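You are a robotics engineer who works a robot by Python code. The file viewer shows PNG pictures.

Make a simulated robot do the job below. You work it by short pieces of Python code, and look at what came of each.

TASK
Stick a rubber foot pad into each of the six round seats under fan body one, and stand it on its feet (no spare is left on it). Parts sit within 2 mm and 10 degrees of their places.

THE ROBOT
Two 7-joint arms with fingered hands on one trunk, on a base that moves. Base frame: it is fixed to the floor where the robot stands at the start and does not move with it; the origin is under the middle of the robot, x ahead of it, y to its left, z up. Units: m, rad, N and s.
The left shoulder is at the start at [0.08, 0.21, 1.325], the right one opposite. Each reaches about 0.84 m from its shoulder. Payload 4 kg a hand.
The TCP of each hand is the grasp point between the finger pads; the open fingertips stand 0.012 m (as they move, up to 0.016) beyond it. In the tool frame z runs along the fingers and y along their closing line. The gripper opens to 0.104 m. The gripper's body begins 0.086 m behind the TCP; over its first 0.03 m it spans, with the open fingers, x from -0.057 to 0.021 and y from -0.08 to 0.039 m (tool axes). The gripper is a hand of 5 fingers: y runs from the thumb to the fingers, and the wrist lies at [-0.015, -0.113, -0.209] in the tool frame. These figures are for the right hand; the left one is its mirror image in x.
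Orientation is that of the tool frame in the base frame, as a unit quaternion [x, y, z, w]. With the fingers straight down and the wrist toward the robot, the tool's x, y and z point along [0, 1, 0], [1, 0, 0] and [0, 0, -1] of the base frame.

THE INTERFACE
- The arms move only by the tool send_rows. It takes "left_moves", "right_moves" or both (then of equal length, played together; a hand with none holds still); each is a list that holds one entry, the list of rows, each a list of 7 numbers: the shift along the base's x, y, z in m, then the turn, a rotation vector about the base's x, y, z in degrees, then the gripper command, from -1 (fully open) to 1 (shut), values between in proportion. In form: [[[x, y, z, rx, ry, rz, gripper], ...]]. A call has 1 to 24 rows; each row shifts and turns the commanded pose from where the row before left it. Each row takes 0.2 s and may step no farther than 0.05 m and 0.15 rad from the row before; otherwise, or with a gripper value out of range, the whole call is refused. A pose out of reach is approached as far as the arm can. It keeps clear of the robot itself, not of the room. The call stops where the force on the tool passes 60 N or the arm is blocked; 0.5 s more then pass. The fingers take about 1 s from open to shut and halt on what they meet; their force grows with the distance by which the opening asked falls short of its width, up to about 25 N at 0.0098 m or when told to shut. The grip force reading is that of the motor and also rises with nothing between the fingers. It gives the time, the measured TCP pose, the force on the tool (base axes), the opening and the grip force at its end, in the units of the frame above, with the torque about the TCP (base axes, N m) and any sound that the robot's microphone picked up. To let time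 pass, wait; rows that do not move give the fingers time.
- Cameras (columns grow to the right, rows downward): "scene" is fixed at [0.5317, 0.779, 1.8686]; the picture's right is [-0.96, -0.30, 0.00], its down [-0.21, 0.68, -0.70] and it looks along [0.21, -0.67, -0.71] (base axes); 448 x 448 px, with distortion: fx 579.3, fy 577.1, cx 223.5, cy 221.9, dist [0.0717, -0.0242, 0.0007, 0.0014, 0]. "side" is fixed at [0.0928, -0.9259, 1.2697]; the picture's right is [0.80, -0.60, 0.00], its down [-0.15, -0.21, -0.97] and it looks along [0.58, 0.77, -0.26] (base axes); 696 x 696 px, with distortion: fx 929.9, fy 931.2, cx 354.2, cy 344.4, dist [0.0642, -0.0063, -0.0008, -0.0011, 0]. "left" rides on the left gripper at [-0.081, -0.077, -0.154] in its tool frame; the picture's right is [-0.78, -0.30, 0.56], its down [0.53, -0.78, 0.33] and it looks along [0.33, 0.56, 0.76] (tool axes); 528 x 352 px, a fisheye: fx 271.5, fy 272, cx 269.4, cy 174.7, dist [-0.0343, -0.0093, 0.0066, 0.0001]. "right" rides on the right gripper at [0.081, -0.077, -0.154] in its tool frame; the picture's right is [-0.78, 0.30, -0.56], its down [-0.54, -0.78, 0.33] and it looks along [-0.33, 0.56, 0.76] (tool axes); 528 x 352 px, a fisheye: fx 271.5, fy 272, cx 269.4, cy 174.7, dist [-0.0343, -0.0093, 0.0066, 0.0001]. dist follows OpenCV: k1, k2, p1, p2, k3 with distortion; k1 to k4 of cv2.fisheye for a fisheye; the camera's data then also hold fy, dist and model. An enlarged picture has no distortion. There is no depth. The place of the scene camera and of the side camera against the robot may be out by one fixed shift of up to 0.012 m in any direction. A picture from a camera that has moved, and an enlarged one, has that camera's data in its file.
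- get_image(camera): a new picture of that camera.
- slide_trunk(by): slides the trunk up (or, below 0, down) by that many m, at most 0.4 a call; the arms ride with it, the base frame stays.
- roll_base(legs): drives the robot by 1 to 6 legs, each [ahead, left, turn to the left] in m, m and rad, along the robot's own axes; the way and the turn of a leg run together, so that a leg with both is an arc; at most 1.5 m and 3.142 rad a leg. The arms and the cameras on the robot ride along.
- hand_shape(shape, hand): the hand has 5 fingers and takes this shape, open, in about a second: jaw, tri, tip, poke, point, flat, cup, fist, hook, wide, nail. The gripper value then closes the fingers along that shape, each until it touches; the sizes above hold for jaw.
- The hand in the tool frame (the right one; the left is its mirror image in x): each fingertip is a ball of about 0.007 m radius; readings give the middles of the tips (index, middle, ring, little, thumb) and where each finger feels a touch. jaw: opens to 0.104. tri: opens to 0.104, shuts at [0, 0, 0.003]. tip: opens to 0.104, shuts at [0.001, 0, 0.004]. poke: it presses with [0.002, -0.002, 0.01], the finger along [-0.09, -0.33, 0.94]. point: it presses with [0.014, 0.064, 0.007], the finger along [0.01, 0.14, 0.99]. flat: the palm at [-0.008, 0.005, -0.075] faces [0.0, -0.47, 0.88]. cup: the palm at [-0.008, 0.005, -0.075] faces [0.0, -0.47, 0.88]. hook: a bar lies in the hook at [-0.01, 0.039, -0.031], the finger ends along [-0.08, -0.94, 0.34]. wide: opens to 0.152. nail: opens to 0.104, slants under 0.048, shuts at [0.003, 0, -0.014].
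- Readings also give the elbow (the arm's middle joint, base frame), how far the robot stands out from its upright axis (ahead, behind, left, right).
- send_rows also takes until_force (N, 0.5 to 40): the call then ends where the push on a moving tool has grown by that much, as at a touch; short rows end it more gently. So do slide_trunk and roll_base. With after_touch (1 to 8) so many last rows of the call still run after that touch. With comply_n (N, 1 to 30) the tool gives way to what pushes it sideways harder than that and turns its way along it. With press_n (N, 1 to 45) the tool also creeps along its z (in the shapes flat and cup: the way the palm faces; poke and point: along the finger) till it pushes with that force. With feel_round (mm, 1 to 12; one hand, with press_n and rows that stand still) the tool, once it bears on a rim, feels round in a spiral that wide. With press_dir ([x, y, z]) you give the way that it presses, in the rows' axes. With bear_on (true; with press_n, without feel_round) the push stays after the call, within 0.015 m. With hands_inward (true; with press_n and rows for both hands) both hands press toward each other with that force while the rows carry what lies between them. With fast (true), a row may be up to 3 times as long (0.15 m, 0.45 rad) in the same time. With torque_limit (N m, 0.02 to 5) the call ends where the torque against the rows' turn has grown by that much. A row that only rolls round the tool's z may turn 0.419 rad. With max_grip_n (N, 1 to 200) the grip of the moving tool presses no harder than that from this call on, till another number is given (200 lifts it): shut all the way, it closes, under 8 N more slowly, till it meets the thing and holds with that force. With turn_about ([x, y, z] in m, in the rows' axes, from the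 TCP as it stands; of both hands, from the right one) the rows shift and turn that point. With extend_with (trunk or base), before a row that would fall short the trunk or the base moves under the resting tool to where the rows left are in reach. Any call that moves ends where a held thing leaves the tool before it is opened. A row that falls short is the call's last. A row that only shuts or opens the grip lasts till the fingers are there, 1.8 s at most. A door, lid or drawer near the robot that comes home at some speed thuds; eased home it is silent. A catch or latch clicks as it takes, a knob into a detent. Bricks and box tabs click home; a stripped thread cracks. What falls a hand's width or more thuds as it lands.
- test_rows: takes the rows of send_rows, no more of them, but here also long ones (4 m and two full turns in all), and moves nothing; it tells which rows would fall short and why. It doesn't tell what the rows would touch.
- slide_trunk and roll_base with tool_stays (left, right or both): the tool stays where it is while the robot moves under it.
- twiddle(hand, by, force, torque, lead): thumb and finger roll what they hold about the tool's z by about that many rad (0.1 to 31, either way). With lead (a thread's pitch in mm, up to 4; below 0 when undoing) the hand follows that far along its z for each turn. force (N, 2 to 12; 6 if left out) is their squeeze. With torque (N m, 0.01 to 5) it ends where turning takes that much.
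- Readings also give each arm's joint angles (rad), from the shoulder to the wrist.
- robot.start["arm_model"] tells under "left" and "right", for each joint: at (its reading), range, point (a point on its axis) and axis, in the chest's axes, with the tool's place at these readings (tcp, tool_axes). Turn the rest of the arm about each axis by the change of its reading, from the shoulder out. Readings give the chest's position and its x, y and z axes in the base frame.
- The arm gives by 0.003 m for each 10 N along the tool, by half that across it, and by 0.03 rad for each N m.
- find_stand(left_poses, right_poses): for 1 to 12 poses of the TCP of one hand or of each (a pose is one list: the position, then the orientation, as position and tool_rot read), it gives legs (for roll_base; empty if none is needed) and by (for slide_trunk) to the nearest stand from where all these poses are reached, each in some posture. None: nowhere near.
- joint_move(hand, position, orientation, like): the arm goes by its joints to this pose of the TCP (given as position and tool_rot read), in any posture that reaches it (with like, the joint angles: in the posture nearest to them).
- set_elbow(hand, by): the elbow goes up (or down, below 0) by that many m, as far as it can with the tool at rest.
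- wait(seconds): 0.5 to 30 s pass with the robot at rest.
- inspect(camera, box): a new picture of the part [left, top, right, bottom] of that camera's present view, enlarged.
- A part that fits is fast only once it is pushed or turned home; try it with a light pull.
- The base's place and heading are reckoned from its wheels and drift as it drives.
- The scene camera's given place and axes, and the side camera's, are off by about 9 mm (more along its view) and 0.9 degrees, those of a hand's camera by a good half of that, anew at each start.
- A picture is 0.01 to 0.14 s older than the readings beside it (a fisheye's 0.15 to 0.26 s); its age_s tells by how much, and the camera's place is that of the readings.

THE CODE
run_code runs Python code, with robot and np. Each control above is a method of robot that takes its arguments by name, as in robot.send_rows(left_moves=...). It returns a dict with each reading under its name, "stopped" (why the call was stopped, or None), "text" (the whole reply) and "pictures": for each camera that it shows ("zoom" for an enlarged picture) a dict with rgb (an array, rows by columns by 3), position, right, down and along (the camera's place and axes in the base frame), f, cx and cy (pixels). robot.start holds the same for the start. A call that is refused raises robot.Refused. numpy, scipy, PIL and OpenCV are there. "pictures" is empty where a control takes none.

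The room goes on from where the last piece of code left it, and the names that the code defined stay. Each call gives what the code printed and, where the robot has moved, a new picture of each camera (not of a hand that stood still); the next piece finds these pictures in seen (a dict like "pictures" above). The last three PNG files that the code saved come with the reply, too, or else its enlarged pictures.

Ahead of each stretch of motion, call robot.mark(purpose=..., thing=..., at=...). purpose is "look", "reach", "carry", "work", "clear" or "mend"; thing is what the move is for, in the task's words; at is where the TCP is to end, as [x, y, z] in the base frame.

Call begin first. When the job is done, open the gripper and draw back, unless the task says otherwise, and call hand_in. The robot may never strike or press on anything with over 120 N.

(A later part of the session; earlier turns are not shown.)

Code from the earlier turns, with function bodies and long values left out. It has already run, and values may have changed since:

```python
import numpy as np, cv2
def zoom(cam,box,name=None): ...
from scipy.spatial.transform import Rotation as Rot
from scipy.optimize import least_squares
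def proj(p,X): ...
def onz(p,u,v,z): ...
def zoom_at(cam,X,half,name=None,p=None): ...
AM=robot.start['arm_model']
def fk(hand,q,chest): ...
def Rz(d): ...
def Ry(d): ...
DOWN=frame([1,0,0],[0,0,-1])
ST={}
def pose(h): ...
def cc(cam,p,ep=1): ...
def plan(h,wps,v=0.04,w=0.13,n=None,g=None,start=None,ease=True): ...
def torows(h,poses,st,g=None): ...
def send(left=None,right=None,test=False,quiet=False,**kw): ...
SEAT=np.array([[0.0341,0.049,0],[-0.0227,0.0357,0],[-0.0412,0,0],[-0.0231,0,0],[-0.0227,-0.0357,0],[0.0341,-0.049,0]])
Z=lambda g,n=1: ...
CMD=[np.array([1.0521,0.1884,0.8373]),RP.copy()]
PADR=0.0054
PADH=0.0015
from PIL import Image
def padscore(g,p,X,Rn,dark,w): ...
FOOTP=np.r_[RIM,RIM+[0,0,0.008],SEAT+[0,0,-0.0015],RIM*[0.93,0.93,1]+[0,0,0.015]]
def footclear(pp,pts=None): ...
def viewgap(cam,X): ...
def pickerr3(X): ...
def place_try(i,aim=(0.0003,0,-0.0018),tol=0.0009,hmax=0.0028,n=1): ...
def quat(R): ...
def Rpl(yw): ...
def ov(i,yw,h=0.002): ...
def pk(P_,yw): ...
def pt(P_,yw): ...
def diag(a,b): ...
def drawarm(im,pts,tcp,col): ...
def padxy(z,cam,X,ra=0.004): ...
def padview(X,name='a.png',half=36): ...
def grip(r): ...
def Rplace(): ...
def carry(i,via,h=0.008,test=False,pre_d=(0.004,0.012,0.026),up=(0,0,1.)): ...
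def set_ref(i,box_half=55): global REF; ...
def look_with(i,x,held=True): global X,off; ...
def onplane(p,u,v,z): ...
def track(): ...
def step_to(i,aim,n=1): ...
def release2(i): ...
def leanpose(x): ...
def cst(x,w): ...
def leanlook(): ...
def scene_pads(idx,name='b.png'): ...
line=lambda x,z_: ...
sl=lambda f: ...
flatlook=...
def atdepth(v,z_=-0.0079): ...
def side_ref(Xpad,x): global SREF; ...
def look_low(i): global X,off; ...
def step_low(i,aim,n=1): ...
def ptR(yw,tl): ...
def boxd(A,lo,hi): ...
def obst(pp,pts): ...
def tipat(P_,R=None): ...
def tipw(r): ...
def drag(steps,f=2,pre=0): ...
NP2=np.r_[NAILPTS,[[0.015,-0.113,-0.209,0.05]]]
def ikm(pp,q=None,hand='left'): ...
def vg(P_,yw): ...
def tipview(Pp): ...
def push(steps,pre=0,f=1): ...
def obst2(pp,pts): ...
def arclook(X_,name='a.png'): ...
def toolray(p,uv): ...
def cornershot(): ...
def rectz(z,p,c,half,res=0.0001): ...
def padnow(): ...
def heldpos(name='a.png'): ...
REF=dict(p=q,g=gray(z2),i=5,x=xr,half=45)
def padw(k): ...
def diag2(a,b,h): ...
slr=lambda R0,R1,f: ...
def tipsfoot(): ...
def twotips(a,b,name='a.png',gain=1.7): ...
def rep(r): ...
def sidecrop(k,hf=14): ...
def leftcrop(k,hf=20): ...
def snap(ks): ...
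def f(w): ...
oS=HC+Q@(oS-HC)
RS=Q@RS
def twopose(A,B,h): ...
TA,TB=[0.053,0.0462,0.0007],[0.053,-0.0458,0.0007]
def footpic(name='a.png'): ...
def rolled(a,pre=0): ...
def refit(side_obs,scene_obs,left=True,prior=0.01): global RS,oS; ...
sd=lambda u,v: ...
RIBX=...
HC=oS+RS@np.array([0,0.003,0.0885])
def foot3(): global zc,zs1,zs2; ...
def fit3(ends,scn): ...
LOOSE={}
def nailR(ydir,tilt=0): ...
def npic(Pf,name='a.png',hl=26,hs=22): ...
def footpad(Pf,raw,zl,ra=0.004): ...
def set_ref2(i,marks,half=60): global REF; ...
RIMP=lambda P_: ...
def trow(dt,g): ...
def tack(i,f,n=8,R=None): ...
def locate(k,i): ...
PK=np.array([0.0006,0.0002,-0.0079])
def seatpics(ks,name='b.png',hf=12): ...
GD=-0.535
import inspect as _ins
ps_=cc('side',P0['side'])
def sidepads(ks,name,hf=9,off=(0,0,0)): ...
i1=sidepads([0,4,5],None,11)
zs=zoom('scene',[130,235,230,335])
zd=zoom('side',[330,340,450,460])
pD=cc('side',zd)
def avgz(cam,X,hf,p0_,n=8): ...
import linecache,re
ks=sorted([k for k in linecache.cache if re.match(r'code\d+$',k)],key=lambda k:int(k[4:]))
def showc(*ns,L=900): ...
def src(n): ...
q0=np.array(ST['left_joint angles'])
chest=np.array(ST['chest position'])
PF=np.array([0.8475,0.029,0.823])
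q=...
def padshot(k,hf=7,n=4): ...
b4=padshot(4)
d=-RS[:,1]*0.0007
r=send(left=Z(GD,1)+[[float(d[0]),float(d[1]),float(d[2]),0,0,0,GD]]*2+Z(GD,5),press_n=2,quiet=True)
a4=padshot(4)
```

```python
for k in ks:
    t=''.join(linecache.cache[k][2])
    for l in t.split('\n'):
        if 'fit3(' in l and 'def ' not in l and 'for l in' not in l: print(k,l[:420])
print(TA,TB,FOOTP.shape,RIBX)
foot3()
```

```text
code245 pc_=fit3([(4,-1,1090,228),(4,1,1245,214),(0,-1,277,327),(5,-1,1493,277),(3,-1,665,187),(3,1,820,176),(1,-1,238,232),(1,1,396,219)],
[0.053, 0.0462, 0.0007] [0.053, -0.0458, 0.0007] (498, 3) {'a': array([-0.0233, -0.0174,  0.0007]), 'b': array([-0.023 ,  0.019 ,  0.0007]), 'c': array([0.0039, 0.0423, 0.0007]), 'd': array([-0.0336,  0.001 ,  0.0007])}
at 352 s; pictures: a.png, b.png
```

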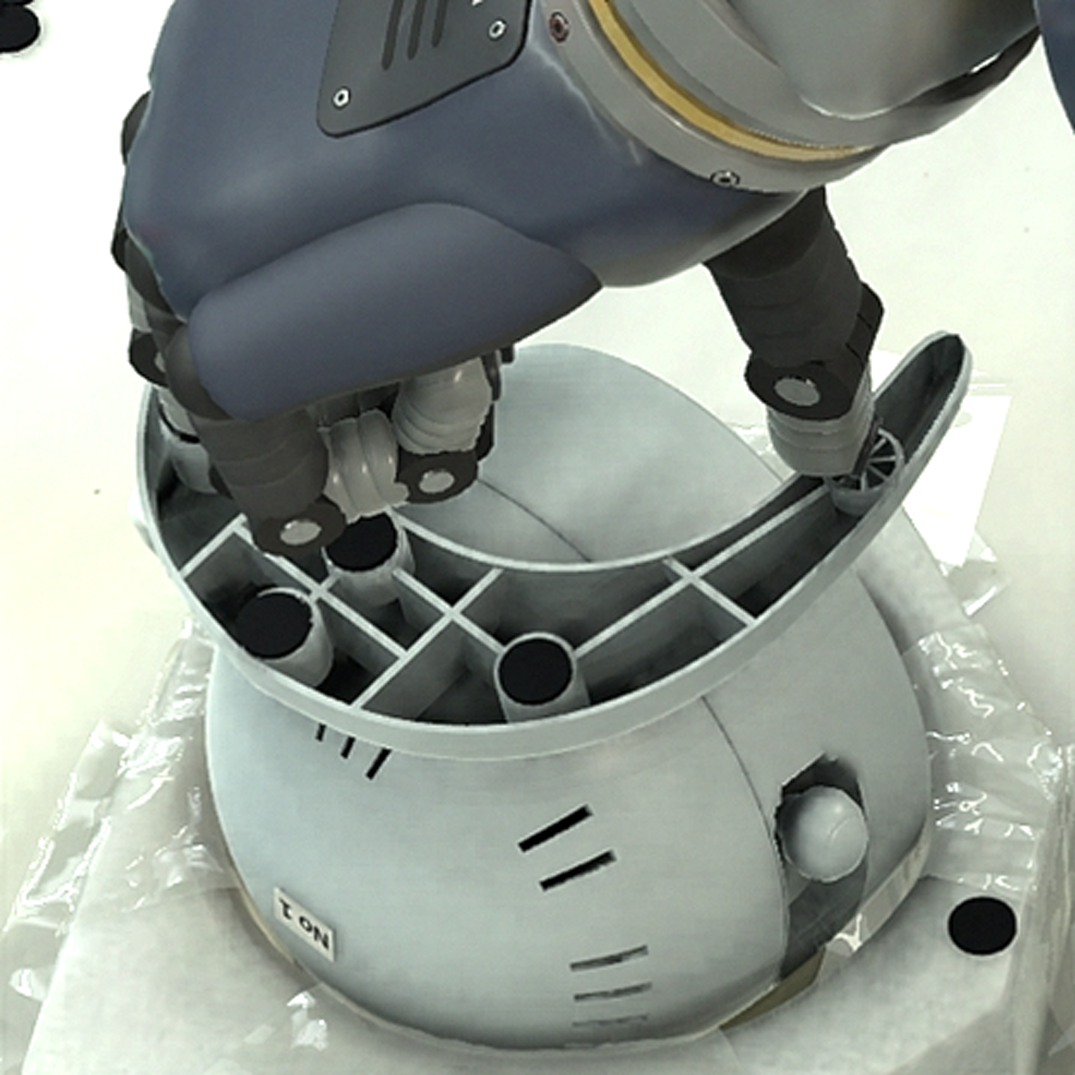

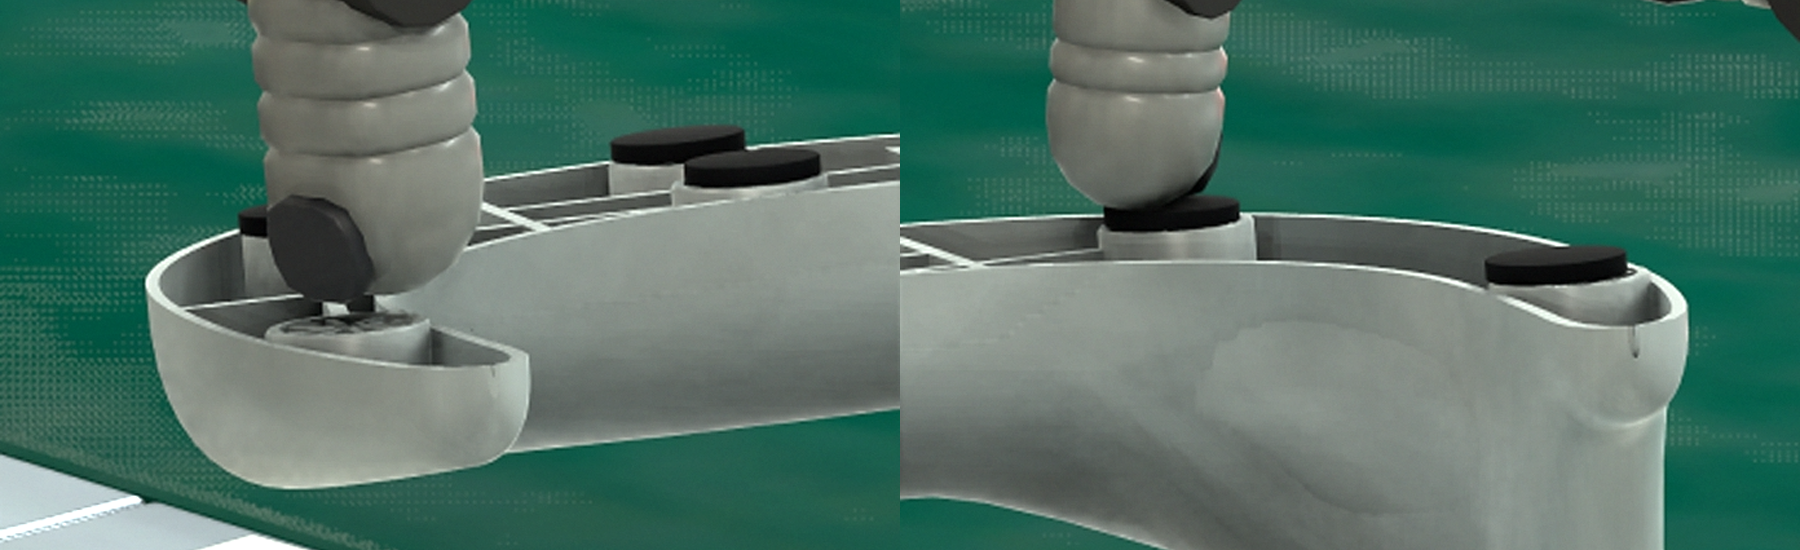

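```python
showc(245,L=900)
pc_=fit3([(0,-1,266,333),(0,1,430,322),(2,-1,609,170),(3,-1,672,191),(3,1,826,178),(4,-1,1099,233),(4,1,1254,222),(1,-1,243,238),(5,-1,1490,284)],
 [(RIBX['b'],451,613,0.6),(RIBX['c'],690,577,0.6),(RIBX['d'],320,590,0.8),(SEAT[0],867,463,0.8),(TA,955,334,1.5)])
p2=cc('side',zd)
def tri(obs,x0):
    s=least_squares(lambda X_:np.concatenate([(proj(p,X_)[0]-np.array(uv))/sg for p,uv,sg in obs]),x0,x_scale=0.001);return s.x,np.round(s.fun,1)
KN,res=tri([(pc_,(np.array([822,833])+.5)/2.4-.5,1),(pD,(np.array([505,533])+.5)*.696-.5,1)],[0.86,0.03,0.845]);print('knob',KN,res)
PFx,res=tri([(pc_,(np.array([982,926])+.5)/2.4-.5,1),(pD,(np.array([425,702])+.5)*.696-.5,1)],PF);print('pad',PFx,res)
pS_=cc('scene',zs)
for uv in[(562,400),(548,470),(535,555),(400,640),(280,712)]: print('edge',np.round(onz(pS_,*((np.array(uv)+.5)*.448-.5),PFx[2]-0.0007),4))
```

```text
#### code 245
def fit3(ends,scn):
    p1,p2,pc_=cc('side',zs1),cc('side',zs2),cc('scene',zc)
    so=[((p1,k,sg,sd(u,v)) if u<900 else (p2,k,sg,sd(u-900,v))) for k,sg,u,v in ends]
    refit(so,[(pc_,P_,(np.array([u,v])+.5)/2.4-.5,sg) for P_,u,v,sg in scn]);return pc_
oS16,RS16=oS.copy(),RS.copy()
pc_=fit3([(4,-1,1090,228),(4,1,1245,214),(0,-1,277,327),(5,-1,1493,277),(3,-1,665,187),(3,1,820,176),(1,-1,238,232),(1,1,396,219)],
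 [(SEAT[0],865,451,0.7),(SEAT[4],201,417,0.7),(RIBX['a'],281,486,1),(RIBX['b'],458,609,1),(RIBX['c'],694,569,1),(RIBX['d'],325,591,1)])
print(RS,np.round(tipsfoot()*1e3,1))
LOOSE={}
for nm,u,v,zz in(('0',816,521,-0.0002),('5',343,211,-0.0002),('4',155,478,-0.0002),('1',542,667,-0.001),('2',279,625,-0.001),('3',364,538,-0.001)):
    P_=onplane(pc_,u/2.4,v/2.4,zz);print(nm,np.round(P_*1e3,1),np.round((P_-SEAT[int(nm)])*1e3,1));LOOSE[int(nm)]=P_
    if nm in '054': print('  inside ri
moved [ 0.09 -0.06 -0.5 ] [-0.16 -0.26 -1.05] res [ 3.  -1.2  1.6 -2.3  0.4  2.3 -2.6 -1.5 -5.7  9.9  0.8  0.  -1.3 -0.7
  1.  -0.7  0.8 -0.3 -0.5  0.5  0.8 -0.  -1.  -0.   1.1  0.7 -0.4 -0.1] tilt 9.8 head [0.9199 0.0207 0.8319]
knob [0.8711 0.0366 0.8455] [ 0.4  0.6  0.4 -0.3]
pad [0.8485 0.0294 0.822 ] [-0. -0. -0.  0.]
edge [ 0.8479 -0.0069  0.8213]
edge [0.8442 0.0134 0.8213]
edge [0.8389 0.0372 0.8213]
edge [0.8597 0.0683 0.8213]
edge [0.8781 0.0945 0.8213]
at 352 s; pictures: none, as the robot has not moved
```

```python
PF=np.array([0.8482,0.0293,0.8226]);HC=np.array([0.9199,0.0207,0.8319])
NP3=np.r_[NP2,np.array([[-3,40,-60,11],[-3,24,-82,13],[0,0,-98,18],[0,-25,-108,21],[-1,-48,-92,22],[-1,-42,-35,12]])/1e3]
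def Rln(yw,ln): return Rz(yw)@DOWN@Ry(-ln)
print('lean check: tool z',np.round(Rln(90,10)[:,2],2),'tool x',np.round(Rln(90,10)[:,0],2))
def fanclr(pp,pts=NP3):
    A=pp[0]+pts[:,:3]@pp[1].T;r=pts[:,3];f=footclear(pp,pts);h=np.linalg.norm(A-HC,axis=1)-0.056-r;k=np.linalg.norm(A-KN,axis=1)-0.008-r
    return dict(foot=(int(f.min()*1e3),int(f.argmin())),head=(int(h.min()*1e3),int(h.argmin())),knob=(int(k.min()*1e3),int(k.argmin())))
PKL=np.array([0.0015,0.0002,-0.0079])
for ln in(8,11,14):
    q=q0.copy()
    for yw in(20,45,60,70,80,90,100):
        R=Rln(yw,ln);t=PF-R@PKL;e,m,q=ikm((t,R),q)
        if yw>=60:
            cam=t+R@np.array([-0.081,-0.077,-0.154]);u=(cam-PF)/np.linalg.norm(cam-PF);hv=np.linalg.norm(np.cross(HC-PF,u))-0.056
            _,_,pts=fk('left',q,chest)
            print(ln,yw,round(e,4),round(m,2),fanclr((t,R)),'view foot',round(viewgap(cam,PF)),'head',round(hv*1e3),'elbow',np.round(pts[3],2),'wrist',np.round(pts[5],2))
```

```text
lean check: tool z [ 0.17 -0.   -0.98] tool x [-0.98  0.   -0.17]
8 60 0.0 0.19 {'foot': (4, 18), 'head': (0, 2), 'knob': (5, 0)} view foot 22 head 15 elbow [0.56 0.16 0.93] wrist [ 0.76 -0.05  1.02]
8 70 0.0 0.17 {'foot': (4, 18), 'head': (2, 0), 'knob': (6, 0)} view foot 16 head 13 elbow [0.55 0.12 0.94] wrist [ 0.77 -0.06  1.02]
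8 80 0.0 0.22 {'foot': (2, 19), 'head': (4, 0), 'knob': (7, 0)} view foot 8 head 10 elbow [0.53 0.07 0.96] wrist [ 0.79 -0.08  1.02]
8 90 0.0 0.33 {'foot': (-1, 19), 'head': (4, 1), 'knob': (9, 0)} view foot -1 head 8 elbow [0.52 0.01 1.01] wrist [ 0.81 -0.08  1.02]
8 100 0.0 0.41 {'foot': (-5, 19), 'head': (2, 1), 'knob': (11, 0)} view foot -10 head 5 elbow [ 0.53 -0.03  1.06] wrist [ 0.83 -0.09  1.02]
11 60 0.0 0.22 {'foot': (8, 18), 'head': (0, 2), 'knob': (5, 0)} view foot 20 head 15 elbow [0.56 0.17 0.93] wrist [ 0.75 -0.04  1.02]
11 70 0.0 0.18 {'foot': (9, 18), 'head': (3, 0), 'knob': (6, 0)} view foot 15 head 14 elbow [0.55 0.14 0.94] wrist [ 0.76 -0.06  1.02]
11 80 0.0 0.2 {'foot': (8, 19), 'head': (5, 0), 'knob': (8, 0)} view foot 8 head 12 elbow [0.54 0.09 0.95] wrist [ 0.78 -0.07  1.02]
11 90 0.0 0.28 {'foot': (3, 19), 'head': (4, 1), 'knob': (9, 0)} view foot 1 head 9 elbow [0.52 0.03 0.99] wrist [ 0.8  -0.08  1.02]
11 100 0.0 0.38 {'foot': (0, 19), 'head': (2, 1), 'knob': (11, 0)} view foot -8 head 7 elbow [ 0.53 -0.02  1.04] wrist [ 0.82 -0.09  1.02]
14 60 0.0 0.24 {'foot': (12, 17), 'head': (0, 2), 'knob': (5, 0)} view foot 19 head 16 elbow [0.55 0.18 0.93] wrist [ 0.74 -0.04  1.01]
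14 70 0.0 0.18 {'foot': (13, 18), 'head': (3, 0), 'knob': (6, 0)} view foot 14 head 14 elbow [0.55 0.15 0.94] wrist [ 0.75 -0.06  1.01]
14 80 0.0 0.18 {'foot': (13, 19), 'head': (5, 0), 'knob': (8, 0)} view foot 9 head 13 elbow [0.54 0.11 0.95] wrist [ 0.77 -0.07  1.01]
14 90 0.0 0.25 {'foot': (8, 19), 'head': (4, 1), 'knob': (9, 0)} view foot 2 head 11 elbow [0.52 0.05 0.97] wrist [ 0.79 -0.08  1.01]
14 100 0.0 0.35 {'foot': (4, 19), 'head': (2, 1), 'knob': (11, 0)} view foot -6 head 9 elbow [ 0.52 -0.    1.02] wrist [ 0.81 -0.09  1.01]
at 352 s; pictures: none, as the robot has not moved
```

```python
RL=Rln(78,11);tL=PF-RL@PKL;n_=-RS[:,2]
CMD[0],CMD[1]=pose('left')[0].copy(),CMD[1];p0,R0=CMD[0].copy(),CMD[1]
pre=[(p0+n_*0.004,R0),(p0+n_*0.014,R0)]
zt=RL[:,2]
wps=[(np.array([0.885,0.04,0.962]),slr(R0,RL,0.3)),(np.array([0.835,0.034,0.955]),slr(R0,RL,0.75)),(tL-zt*0.085+[-0.012,0,0],RL),(tL-zt*0.035+[-0.005,0,0],RL),(tL+[-0.0025,0,0.009],RL)]
poses,_=plan('left',wps,start=pre[-1],v=0.03,w=0.13);poses=pre+poses
cl=[min(v[0] for v in fanclr(q).values()) for q in poses];print(len(poses),cl)
gs=[GD,GD]+list(np.minimum(0.76,GD+0.25*np.arange(1,len(poses)-1)))
rows=torows('left',poses,tuple(CMD),[float(a) for a in gs])
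send(left=rows,test=True)
```

```text
15 [26, 35, 38, 45, 46, 44, 44, 45, 45, 41, 28, 28, 24, 9, 5]
every row is in reach
left fingertips at the last pose, as now bent (base frame): [[0.861, 0.073, 0.82], [0.831, 0.029, 0.868], [0.814, 0.029, 0.873], [0.802, 0.031, 0.878], [0.84, -0.018, 0.821]]
at 352 s; pictures: scene, side
```

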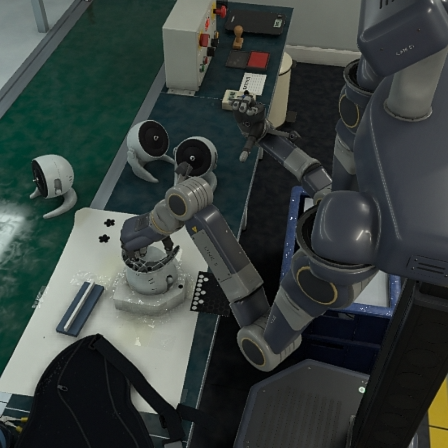

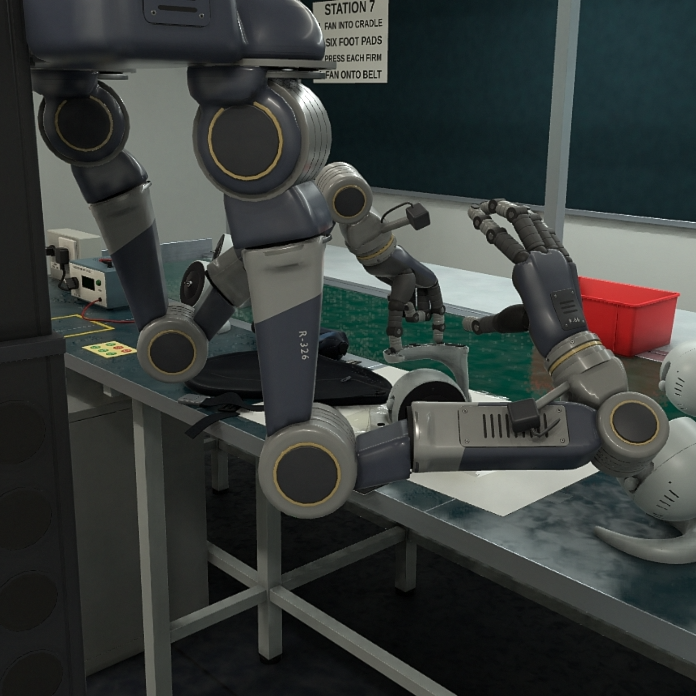

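```python
wps=wps[:-2]+[(tL-zt*0.028+[-0.005,0,0],RL)]
poses,_=plan('left',wps,start=pre[-1],v=0.03,w=0.13);poses=pre+poses
gs=[GD,GD]+list(np.minimum(0.76,GD+0.25*np.arange(1,len(poses)-1)))
print([min(v[0] for v in fanclr(q).values()) for q in poses])
robot.mark(purpose='mend',thing='dropped rubber foot pad',at=[float(a) for a in tL])
r=send(left=torows('left',poses,tuple(CMD),[float(a) for a in gs])+Z(0.76,2),quiet=True,max_grip_n=5);CMD[0],CMD[1]=poses[-1];grip(r)
print(np.round((pose('left')[0]-CMD[0])*1e3,1),np.round(np.degrees(Rot.from_matrix(pose('left')[1]@RL.T).as_rotvec()),1),r['left_joint angles'])
raw,zl,zs=padview(PF,half=44)
zz=zoom('scene',[125,225,215,315]);Image.fromarray(cv2.resize(np.clip(zz['rgb']*1.6,0,255).astype(np.uint8),(1000,1000),interpolation=cv2.INTER_CUBIC)).save('b.png')
```

```text
[26, 35, 38, 44, 46, 44, 44, 45, 45, 44, 33, 27, 30, 21, 14]
None 0.0135 0.1 None [0.6, 0.6, -0.2] [-0.0029, 0.0137, -0.0133] [-0.0028, -0.0145, -0.0154] [0.8441 0.0308 0.8437]
[3.3 1.2 1.1] [-0.2  0.1  0.1] [-1.468, 0.504, 0.871, 1.482, -1.077, -1.824, 1.829]
at 357 s; pictures: scene, left, side, a.png, b.png
```

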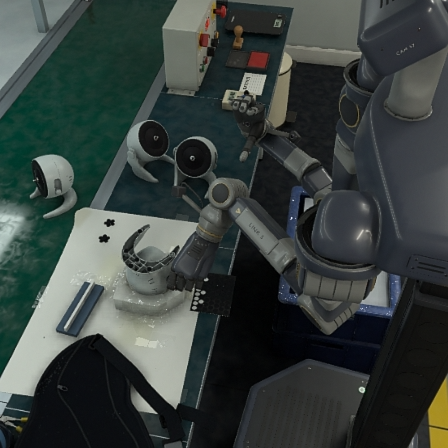

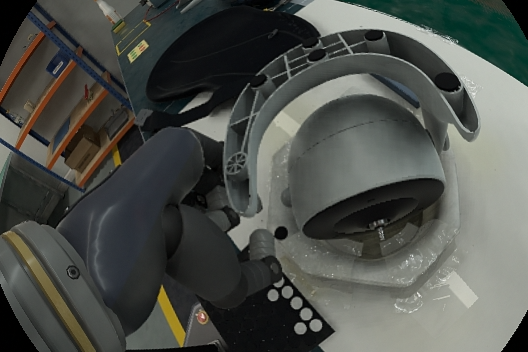

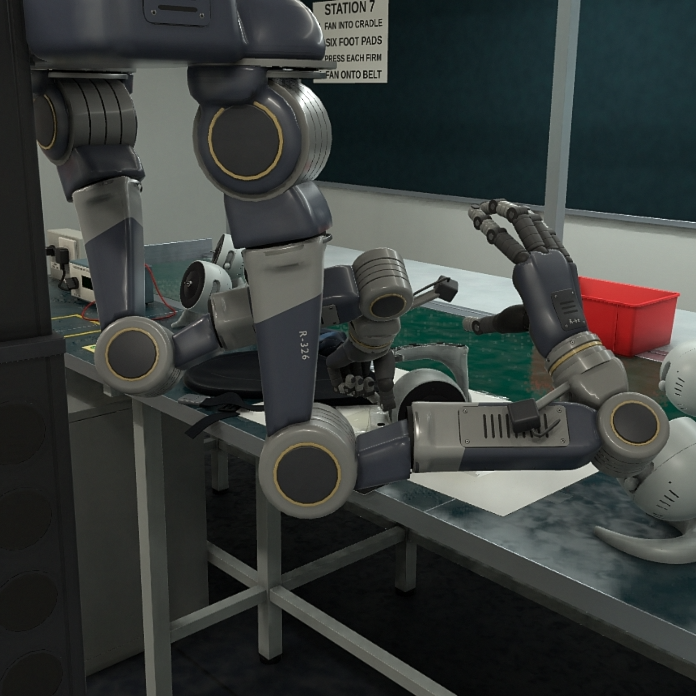

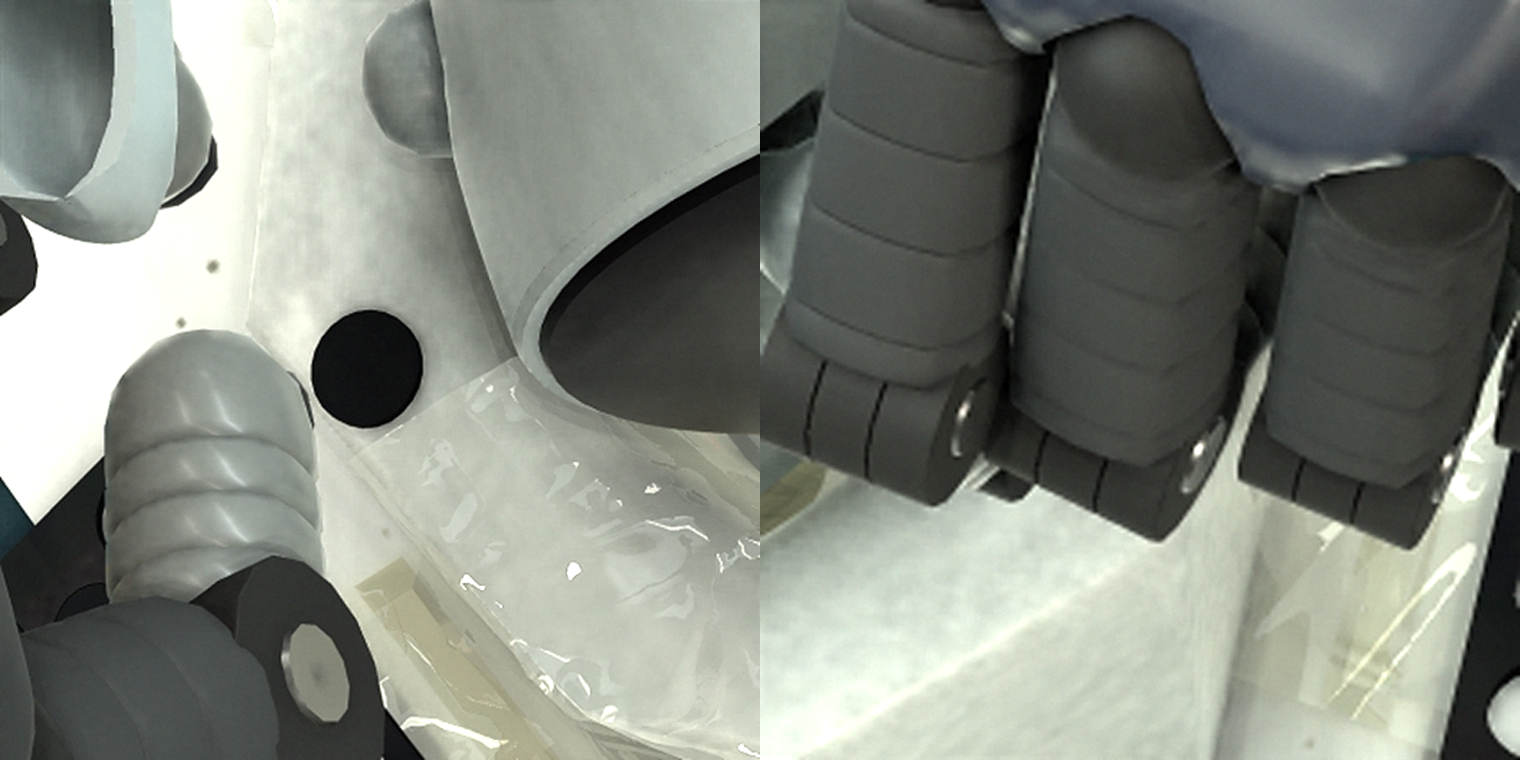

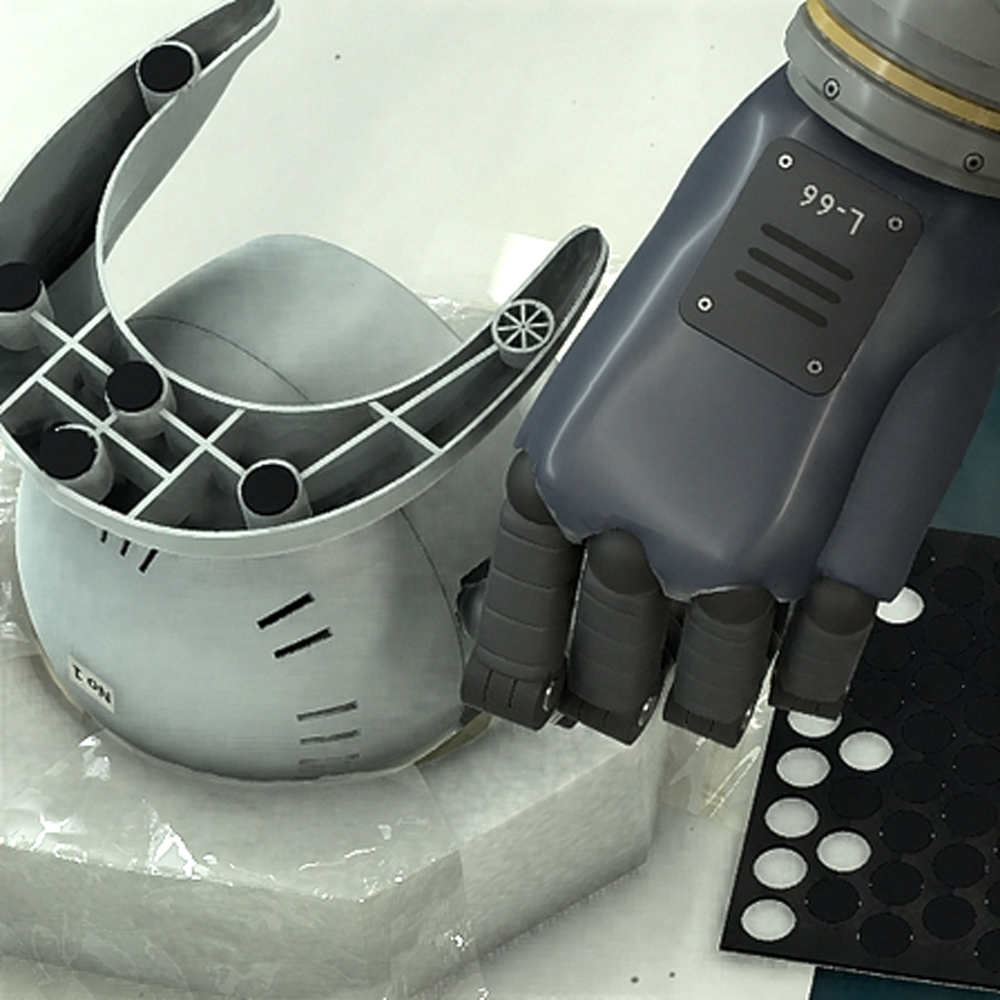

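```python
v=flatlook(PF);print('expected',np.round(RL.T@(PF-pose('left')[0])*1e3,1))
rawL=cc('left',robot.get_image(camera='left')['pictures']['left'])
ims=[]
for X_,hf in[(PF,22),(oS+RS@SEAT[5],22),(oS+RS@SEAT[1],22),(oS+RS@SEAT[4],22)]:
    z=avgz('left',X_,hf,rawL,8);N=z.shape[0];h=int(N*0.3);z=z[N//2-h:N//2+h,N//2-h:N//2+h]
    ims.append(cv2.resize(np.clip(z*7,0,255).astype(np.uint8),(600,600),interpolation=cv2.INTER_CUBIC))
Image.fromarray(np.vstack([np.hstack(ims[:2]),np.hstack(ims[2:])])).save('a.png')
scene_pads([1,2,3,4,5])
```

```text
score 0.94 [0.8471 0.029  0.8226] pad in tool [ 1.2 -0.5 21.2]
expected [-0.2 -0.6 21.5]
seat shift px [0. 0.]
pad 1 score 1.0 [-1.4  1.1]
pad 2 score 0.66 [-1.7  0.6]
pad 3 score 0.88 [-1.05 -0.2 ]
pad 4 score 0.74 [-0.3   0.65]
pad 5 score 0.98 [-1.65  0.8 ]
at 357 s; pictures: a.png, b.png
```

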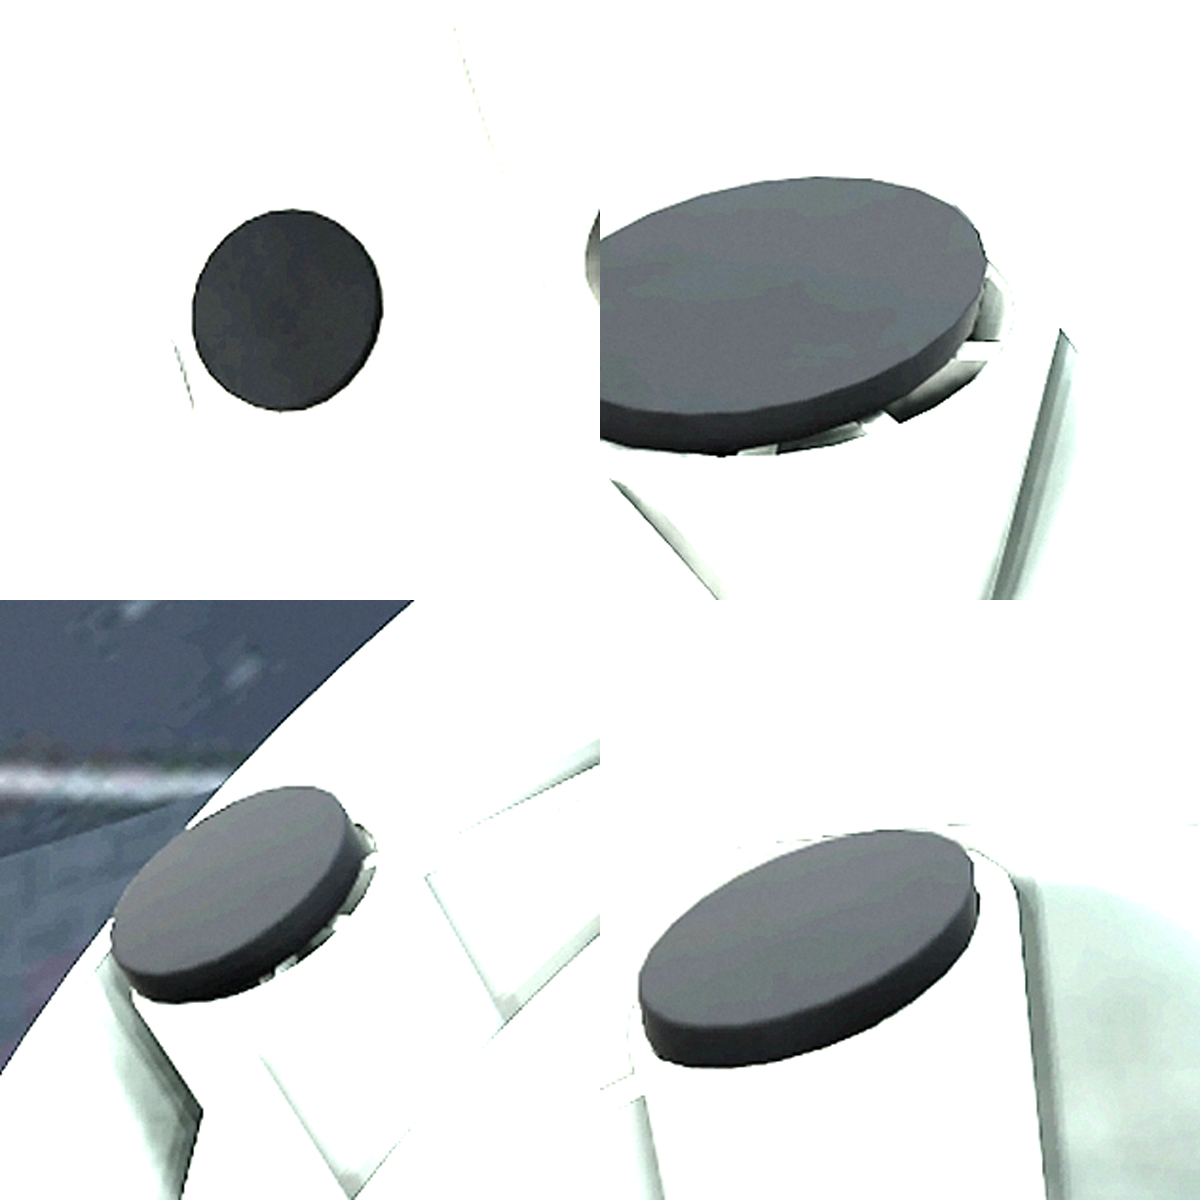

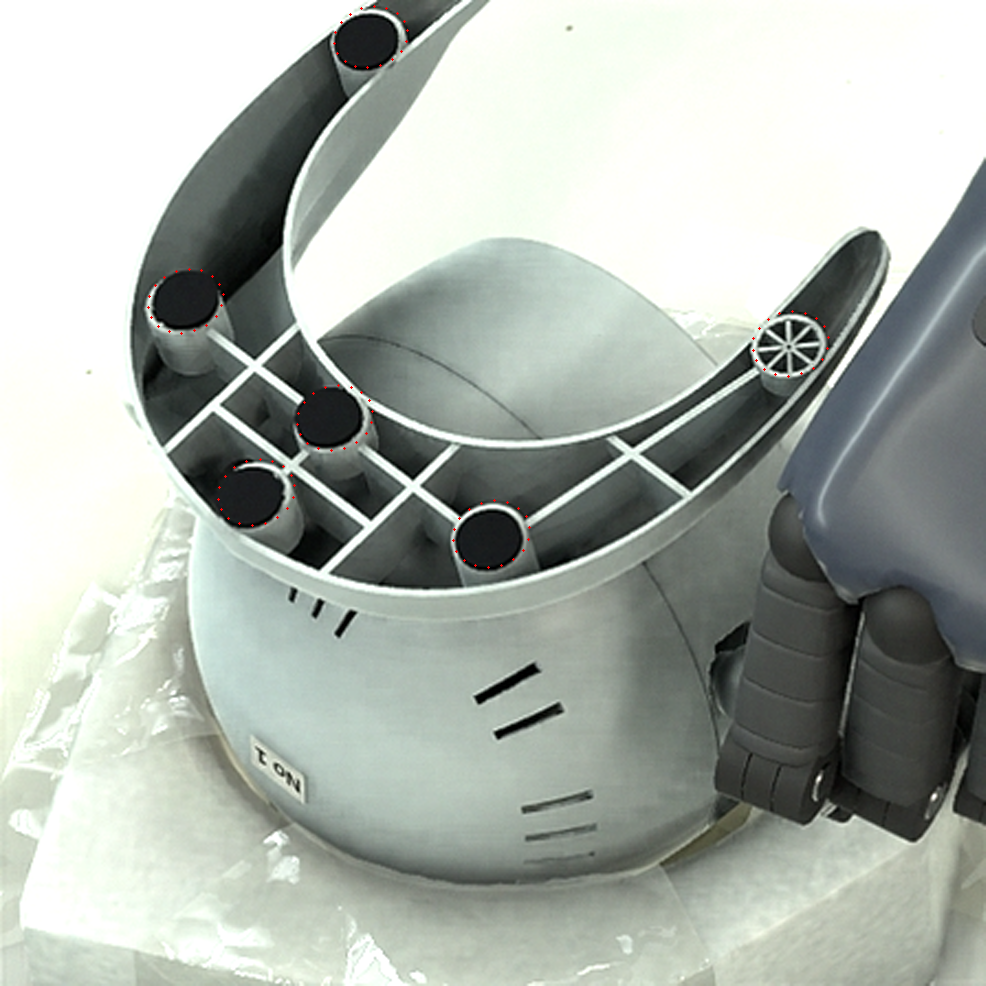

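```python
g=REF['g'];print(g.shape,g.dtype,g.min(),g.max())
u,v_=proj(REF['p'],oS+RS@LOOSE[0])[0];print(u,v_)
u,v_=int(u),int(v_);old=g[max(0,v_-70):v_+70,max(0,u-70):u+70].astype(np.float32)
old=cv2.resize(np.clip(old*7*(255 if g.max()<=1.01 else 1),0,255).astype(np.uint8),(600,600),interpolation=cv2.INTER_CUBIC)[...,None].repeat(3,2)
def closeup(X_,hf=22,fr=0.3,gain=7,n=8,raw=None,cam='left',size=600):
    z=avgz(cam,X_,hf,raw if raw is not None else rawL,n);N=z.shape[0];h=int(N*fr);z=z[N//2-h:N//2+h,N//2-h:N//2+h]
    return cv2.resize(np.clip(z*gain,0,255).astype(np.uint8),(size,size),interpolation=cv2.INTER_CUBIC)
ims=[old,closeup(PF,22,0.16,12,20),closeup(oS+RS@SEAT[2],22,0.25),closeup(oS+RS@SEAT[3],22,0.25),closeup(oS+RS@SEAT[5],22,0.45,7,16),cv2.resize(np.clip(i1[200:330,190:320].astype(float)*3.5,0,255).astype(np.uint8),(600,600),interpolation=cv2.INTER_CUBIC)]
Image.fromarray(np.vstack([np.hstack(ims[:3]),np.hstack(ims[3:])])).save('a.png')
```

```text
(528, 528) float32 1.1615826 202.92744
191.78355049908603 330.5500584127926
at 357 s; pictures: a.png
```

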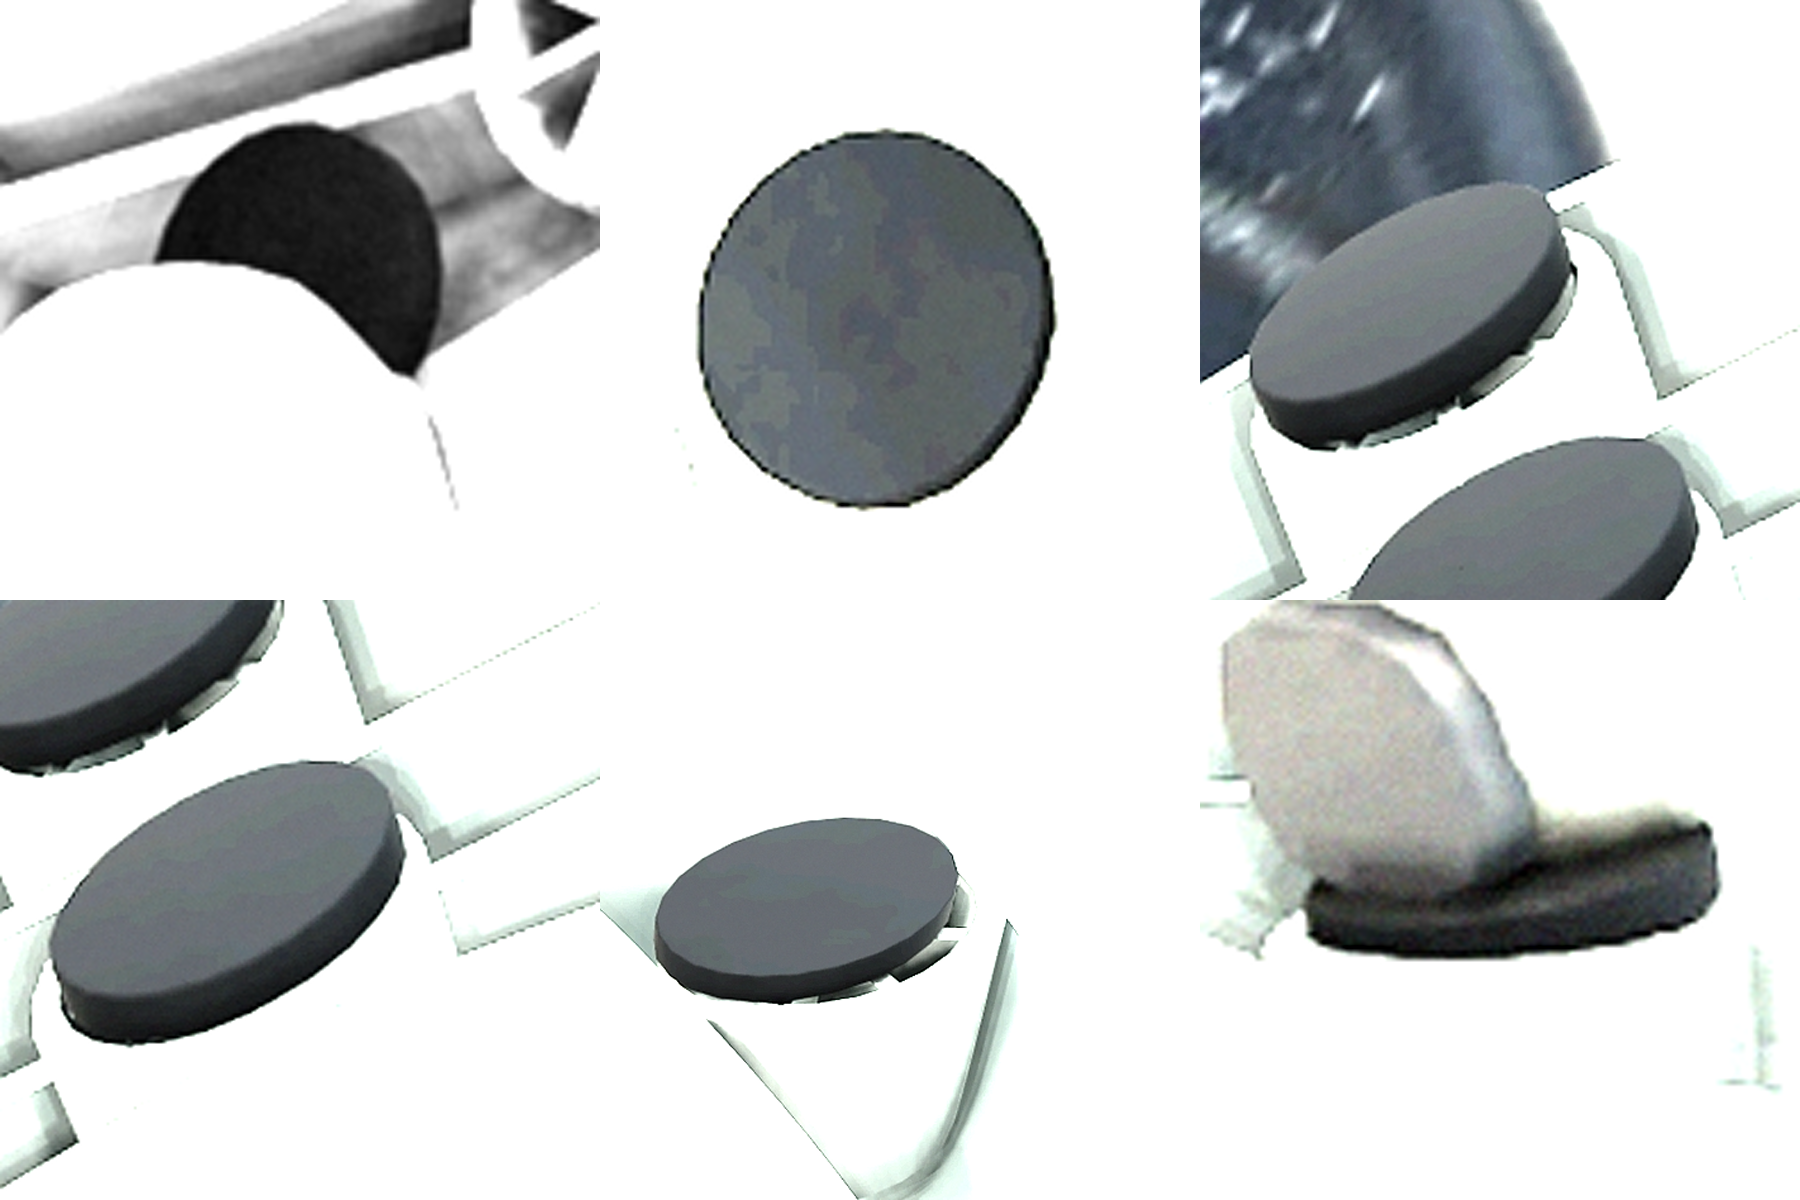

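```python
from scipy.ndimage import map_coordinates
def rimprof(X_,Rn,n=30,hf=22,cam='left',raw=None,pic=None):
    if pic is None:
        z0=zoom_at(cam,X_,hf,None,raw if raw is not None else rawL);p=cc(cam,z0);g=avgz(cam,X_,hf,raw if raw is not None else rawL,n).mean(2)
    else: p=cc(cam,pic);g=pic['rgb'].astype(np.float32).mean(2)
    gb=cv2.GaussianBlur(g,(0,0),0.7);f=lambda a,b,w:padscore(gb,p,X_+Rn@[a,b,0],Rn,24,w)
    b=max((f(a,c,3),a,c) for a in np.arange(-.004,.004,.0004) for c in np.arange(-.004,.004,.0004))
    for st in(.0001,.00003): b=max((f(a+b[1],c+b[2],1.0),a+b[1],c+b[2]) for a in np.arange(-4,5)*st for c in np.arange(-4,5)*st)
    C=X_+Rn@[b[1],b[2],0];up=Rn[:,2]*np.sign(Rn[2,2]);d=p['position']-C;d/=np.linalg.norm(d);e=d-up*(d@up);e/=np.linalg.norm(e);e2=np.cross(up,e)
    w=e*(d@up)-up*(d@e) # image-down direction at the near rim
    s=np.arange(-1.6,2.6,0.05)*1e-3;P=[]
    for a in np.radians(np.arange(-30,31,2)):
        T=C+up*0.00075+0.0054*(np.cos(a)*e+np.sin(a)*e2);uv=proj(p,T+s[:,None]*w);P.append(map_coordinates(g,[uv[:,1],uv[:,0]],order=3))
    return s*1e3,np.mean(P,0),np.degrees(np.arccos(d@up)),p['f']/np.linalg.norm(p['position']-C)/1e3,b
im=np.full((900,1500,3),255,np.uint8)
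cols=[(0,0,0),(255,0,0),(0,150,0),(0,0,255),(200,0,200),(0,160,160)]
for j,(nm,X_,Rn,kw) in enumerate([('fallen',PF,np.eye(3),{}),('5',oS+RS@(SEAT[5]+[0,0,-.001]),RS,{}),('1',oS+RS@(SEAT[1]+[0,0,-.001]),RS,{}),('3',oS+RS@(SEAT[3]+[0,0,-.001]),RS,{}),('4',oS+RS@(SEAT[4]+[0,0,-.001]),RS,{}),('fallen side',PF,np.eye(3),dict(cam='side',pic=zd))]):
    s,P,ang,res,b=rimprof(X_,Rn,n=16,**kw);print(nm,'view',round(ang),'px/mm',round(res,1),'side width',round(1.5*np.sin(np.radians(ang)),2),np.round(b,4))
    cv2.polylines(im,[np.c_[(s+1.6)*350,880-np.minimum(P,28)*30].astype(np.int32)],False,cols[j],2);cv2.putText(im,nm,(20,600+40*j),0,1,cols[j],2)
for x in np.arange(-1.5,2.6,0.5): cv2.line(im,(int((x+1.6)*350),0),(int((x+1.6)*350),900),(210,210,210),1)
Image.fromarray(im).save('a.png')
```

```text
fallen view 26 px/mm 9.4 side width 0.65 [ 0.8605 -0.0011 -0.0003]
code66:6: RuntimeWarning: invalid value encountered in divide
  P=np.c_[np.interp(t,s,Hh[:,0]),np.interp(t,s,Hh[:,1])];T=np.roll(P,-1,0)-np.roll(P,1,0);Nn=np.c_[T[:,1],-T[:,0]];Nn/=np.linalg.norm(Nn,axis=1)[:,None]
5 view 53 px/mm 11.7 side width 1.2 [    nan -0.0045 -0.0045]
1 view 63 px/mm 12.2 side width 1.34 [    nan -0.0045 -0.0045]
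3 view 62 px/mm 12.4 side width 1.33 [    nan -0.0045 -0.0045]
4 view 63 px/mm 11.3 side width 1.34 [    nan -0.0045 -0.0045]
fallen side view 70 px/mm 4.2 side width 1.41 [    nan -0.0045 -0.0045]
at 357 s; pictures: a.png
```

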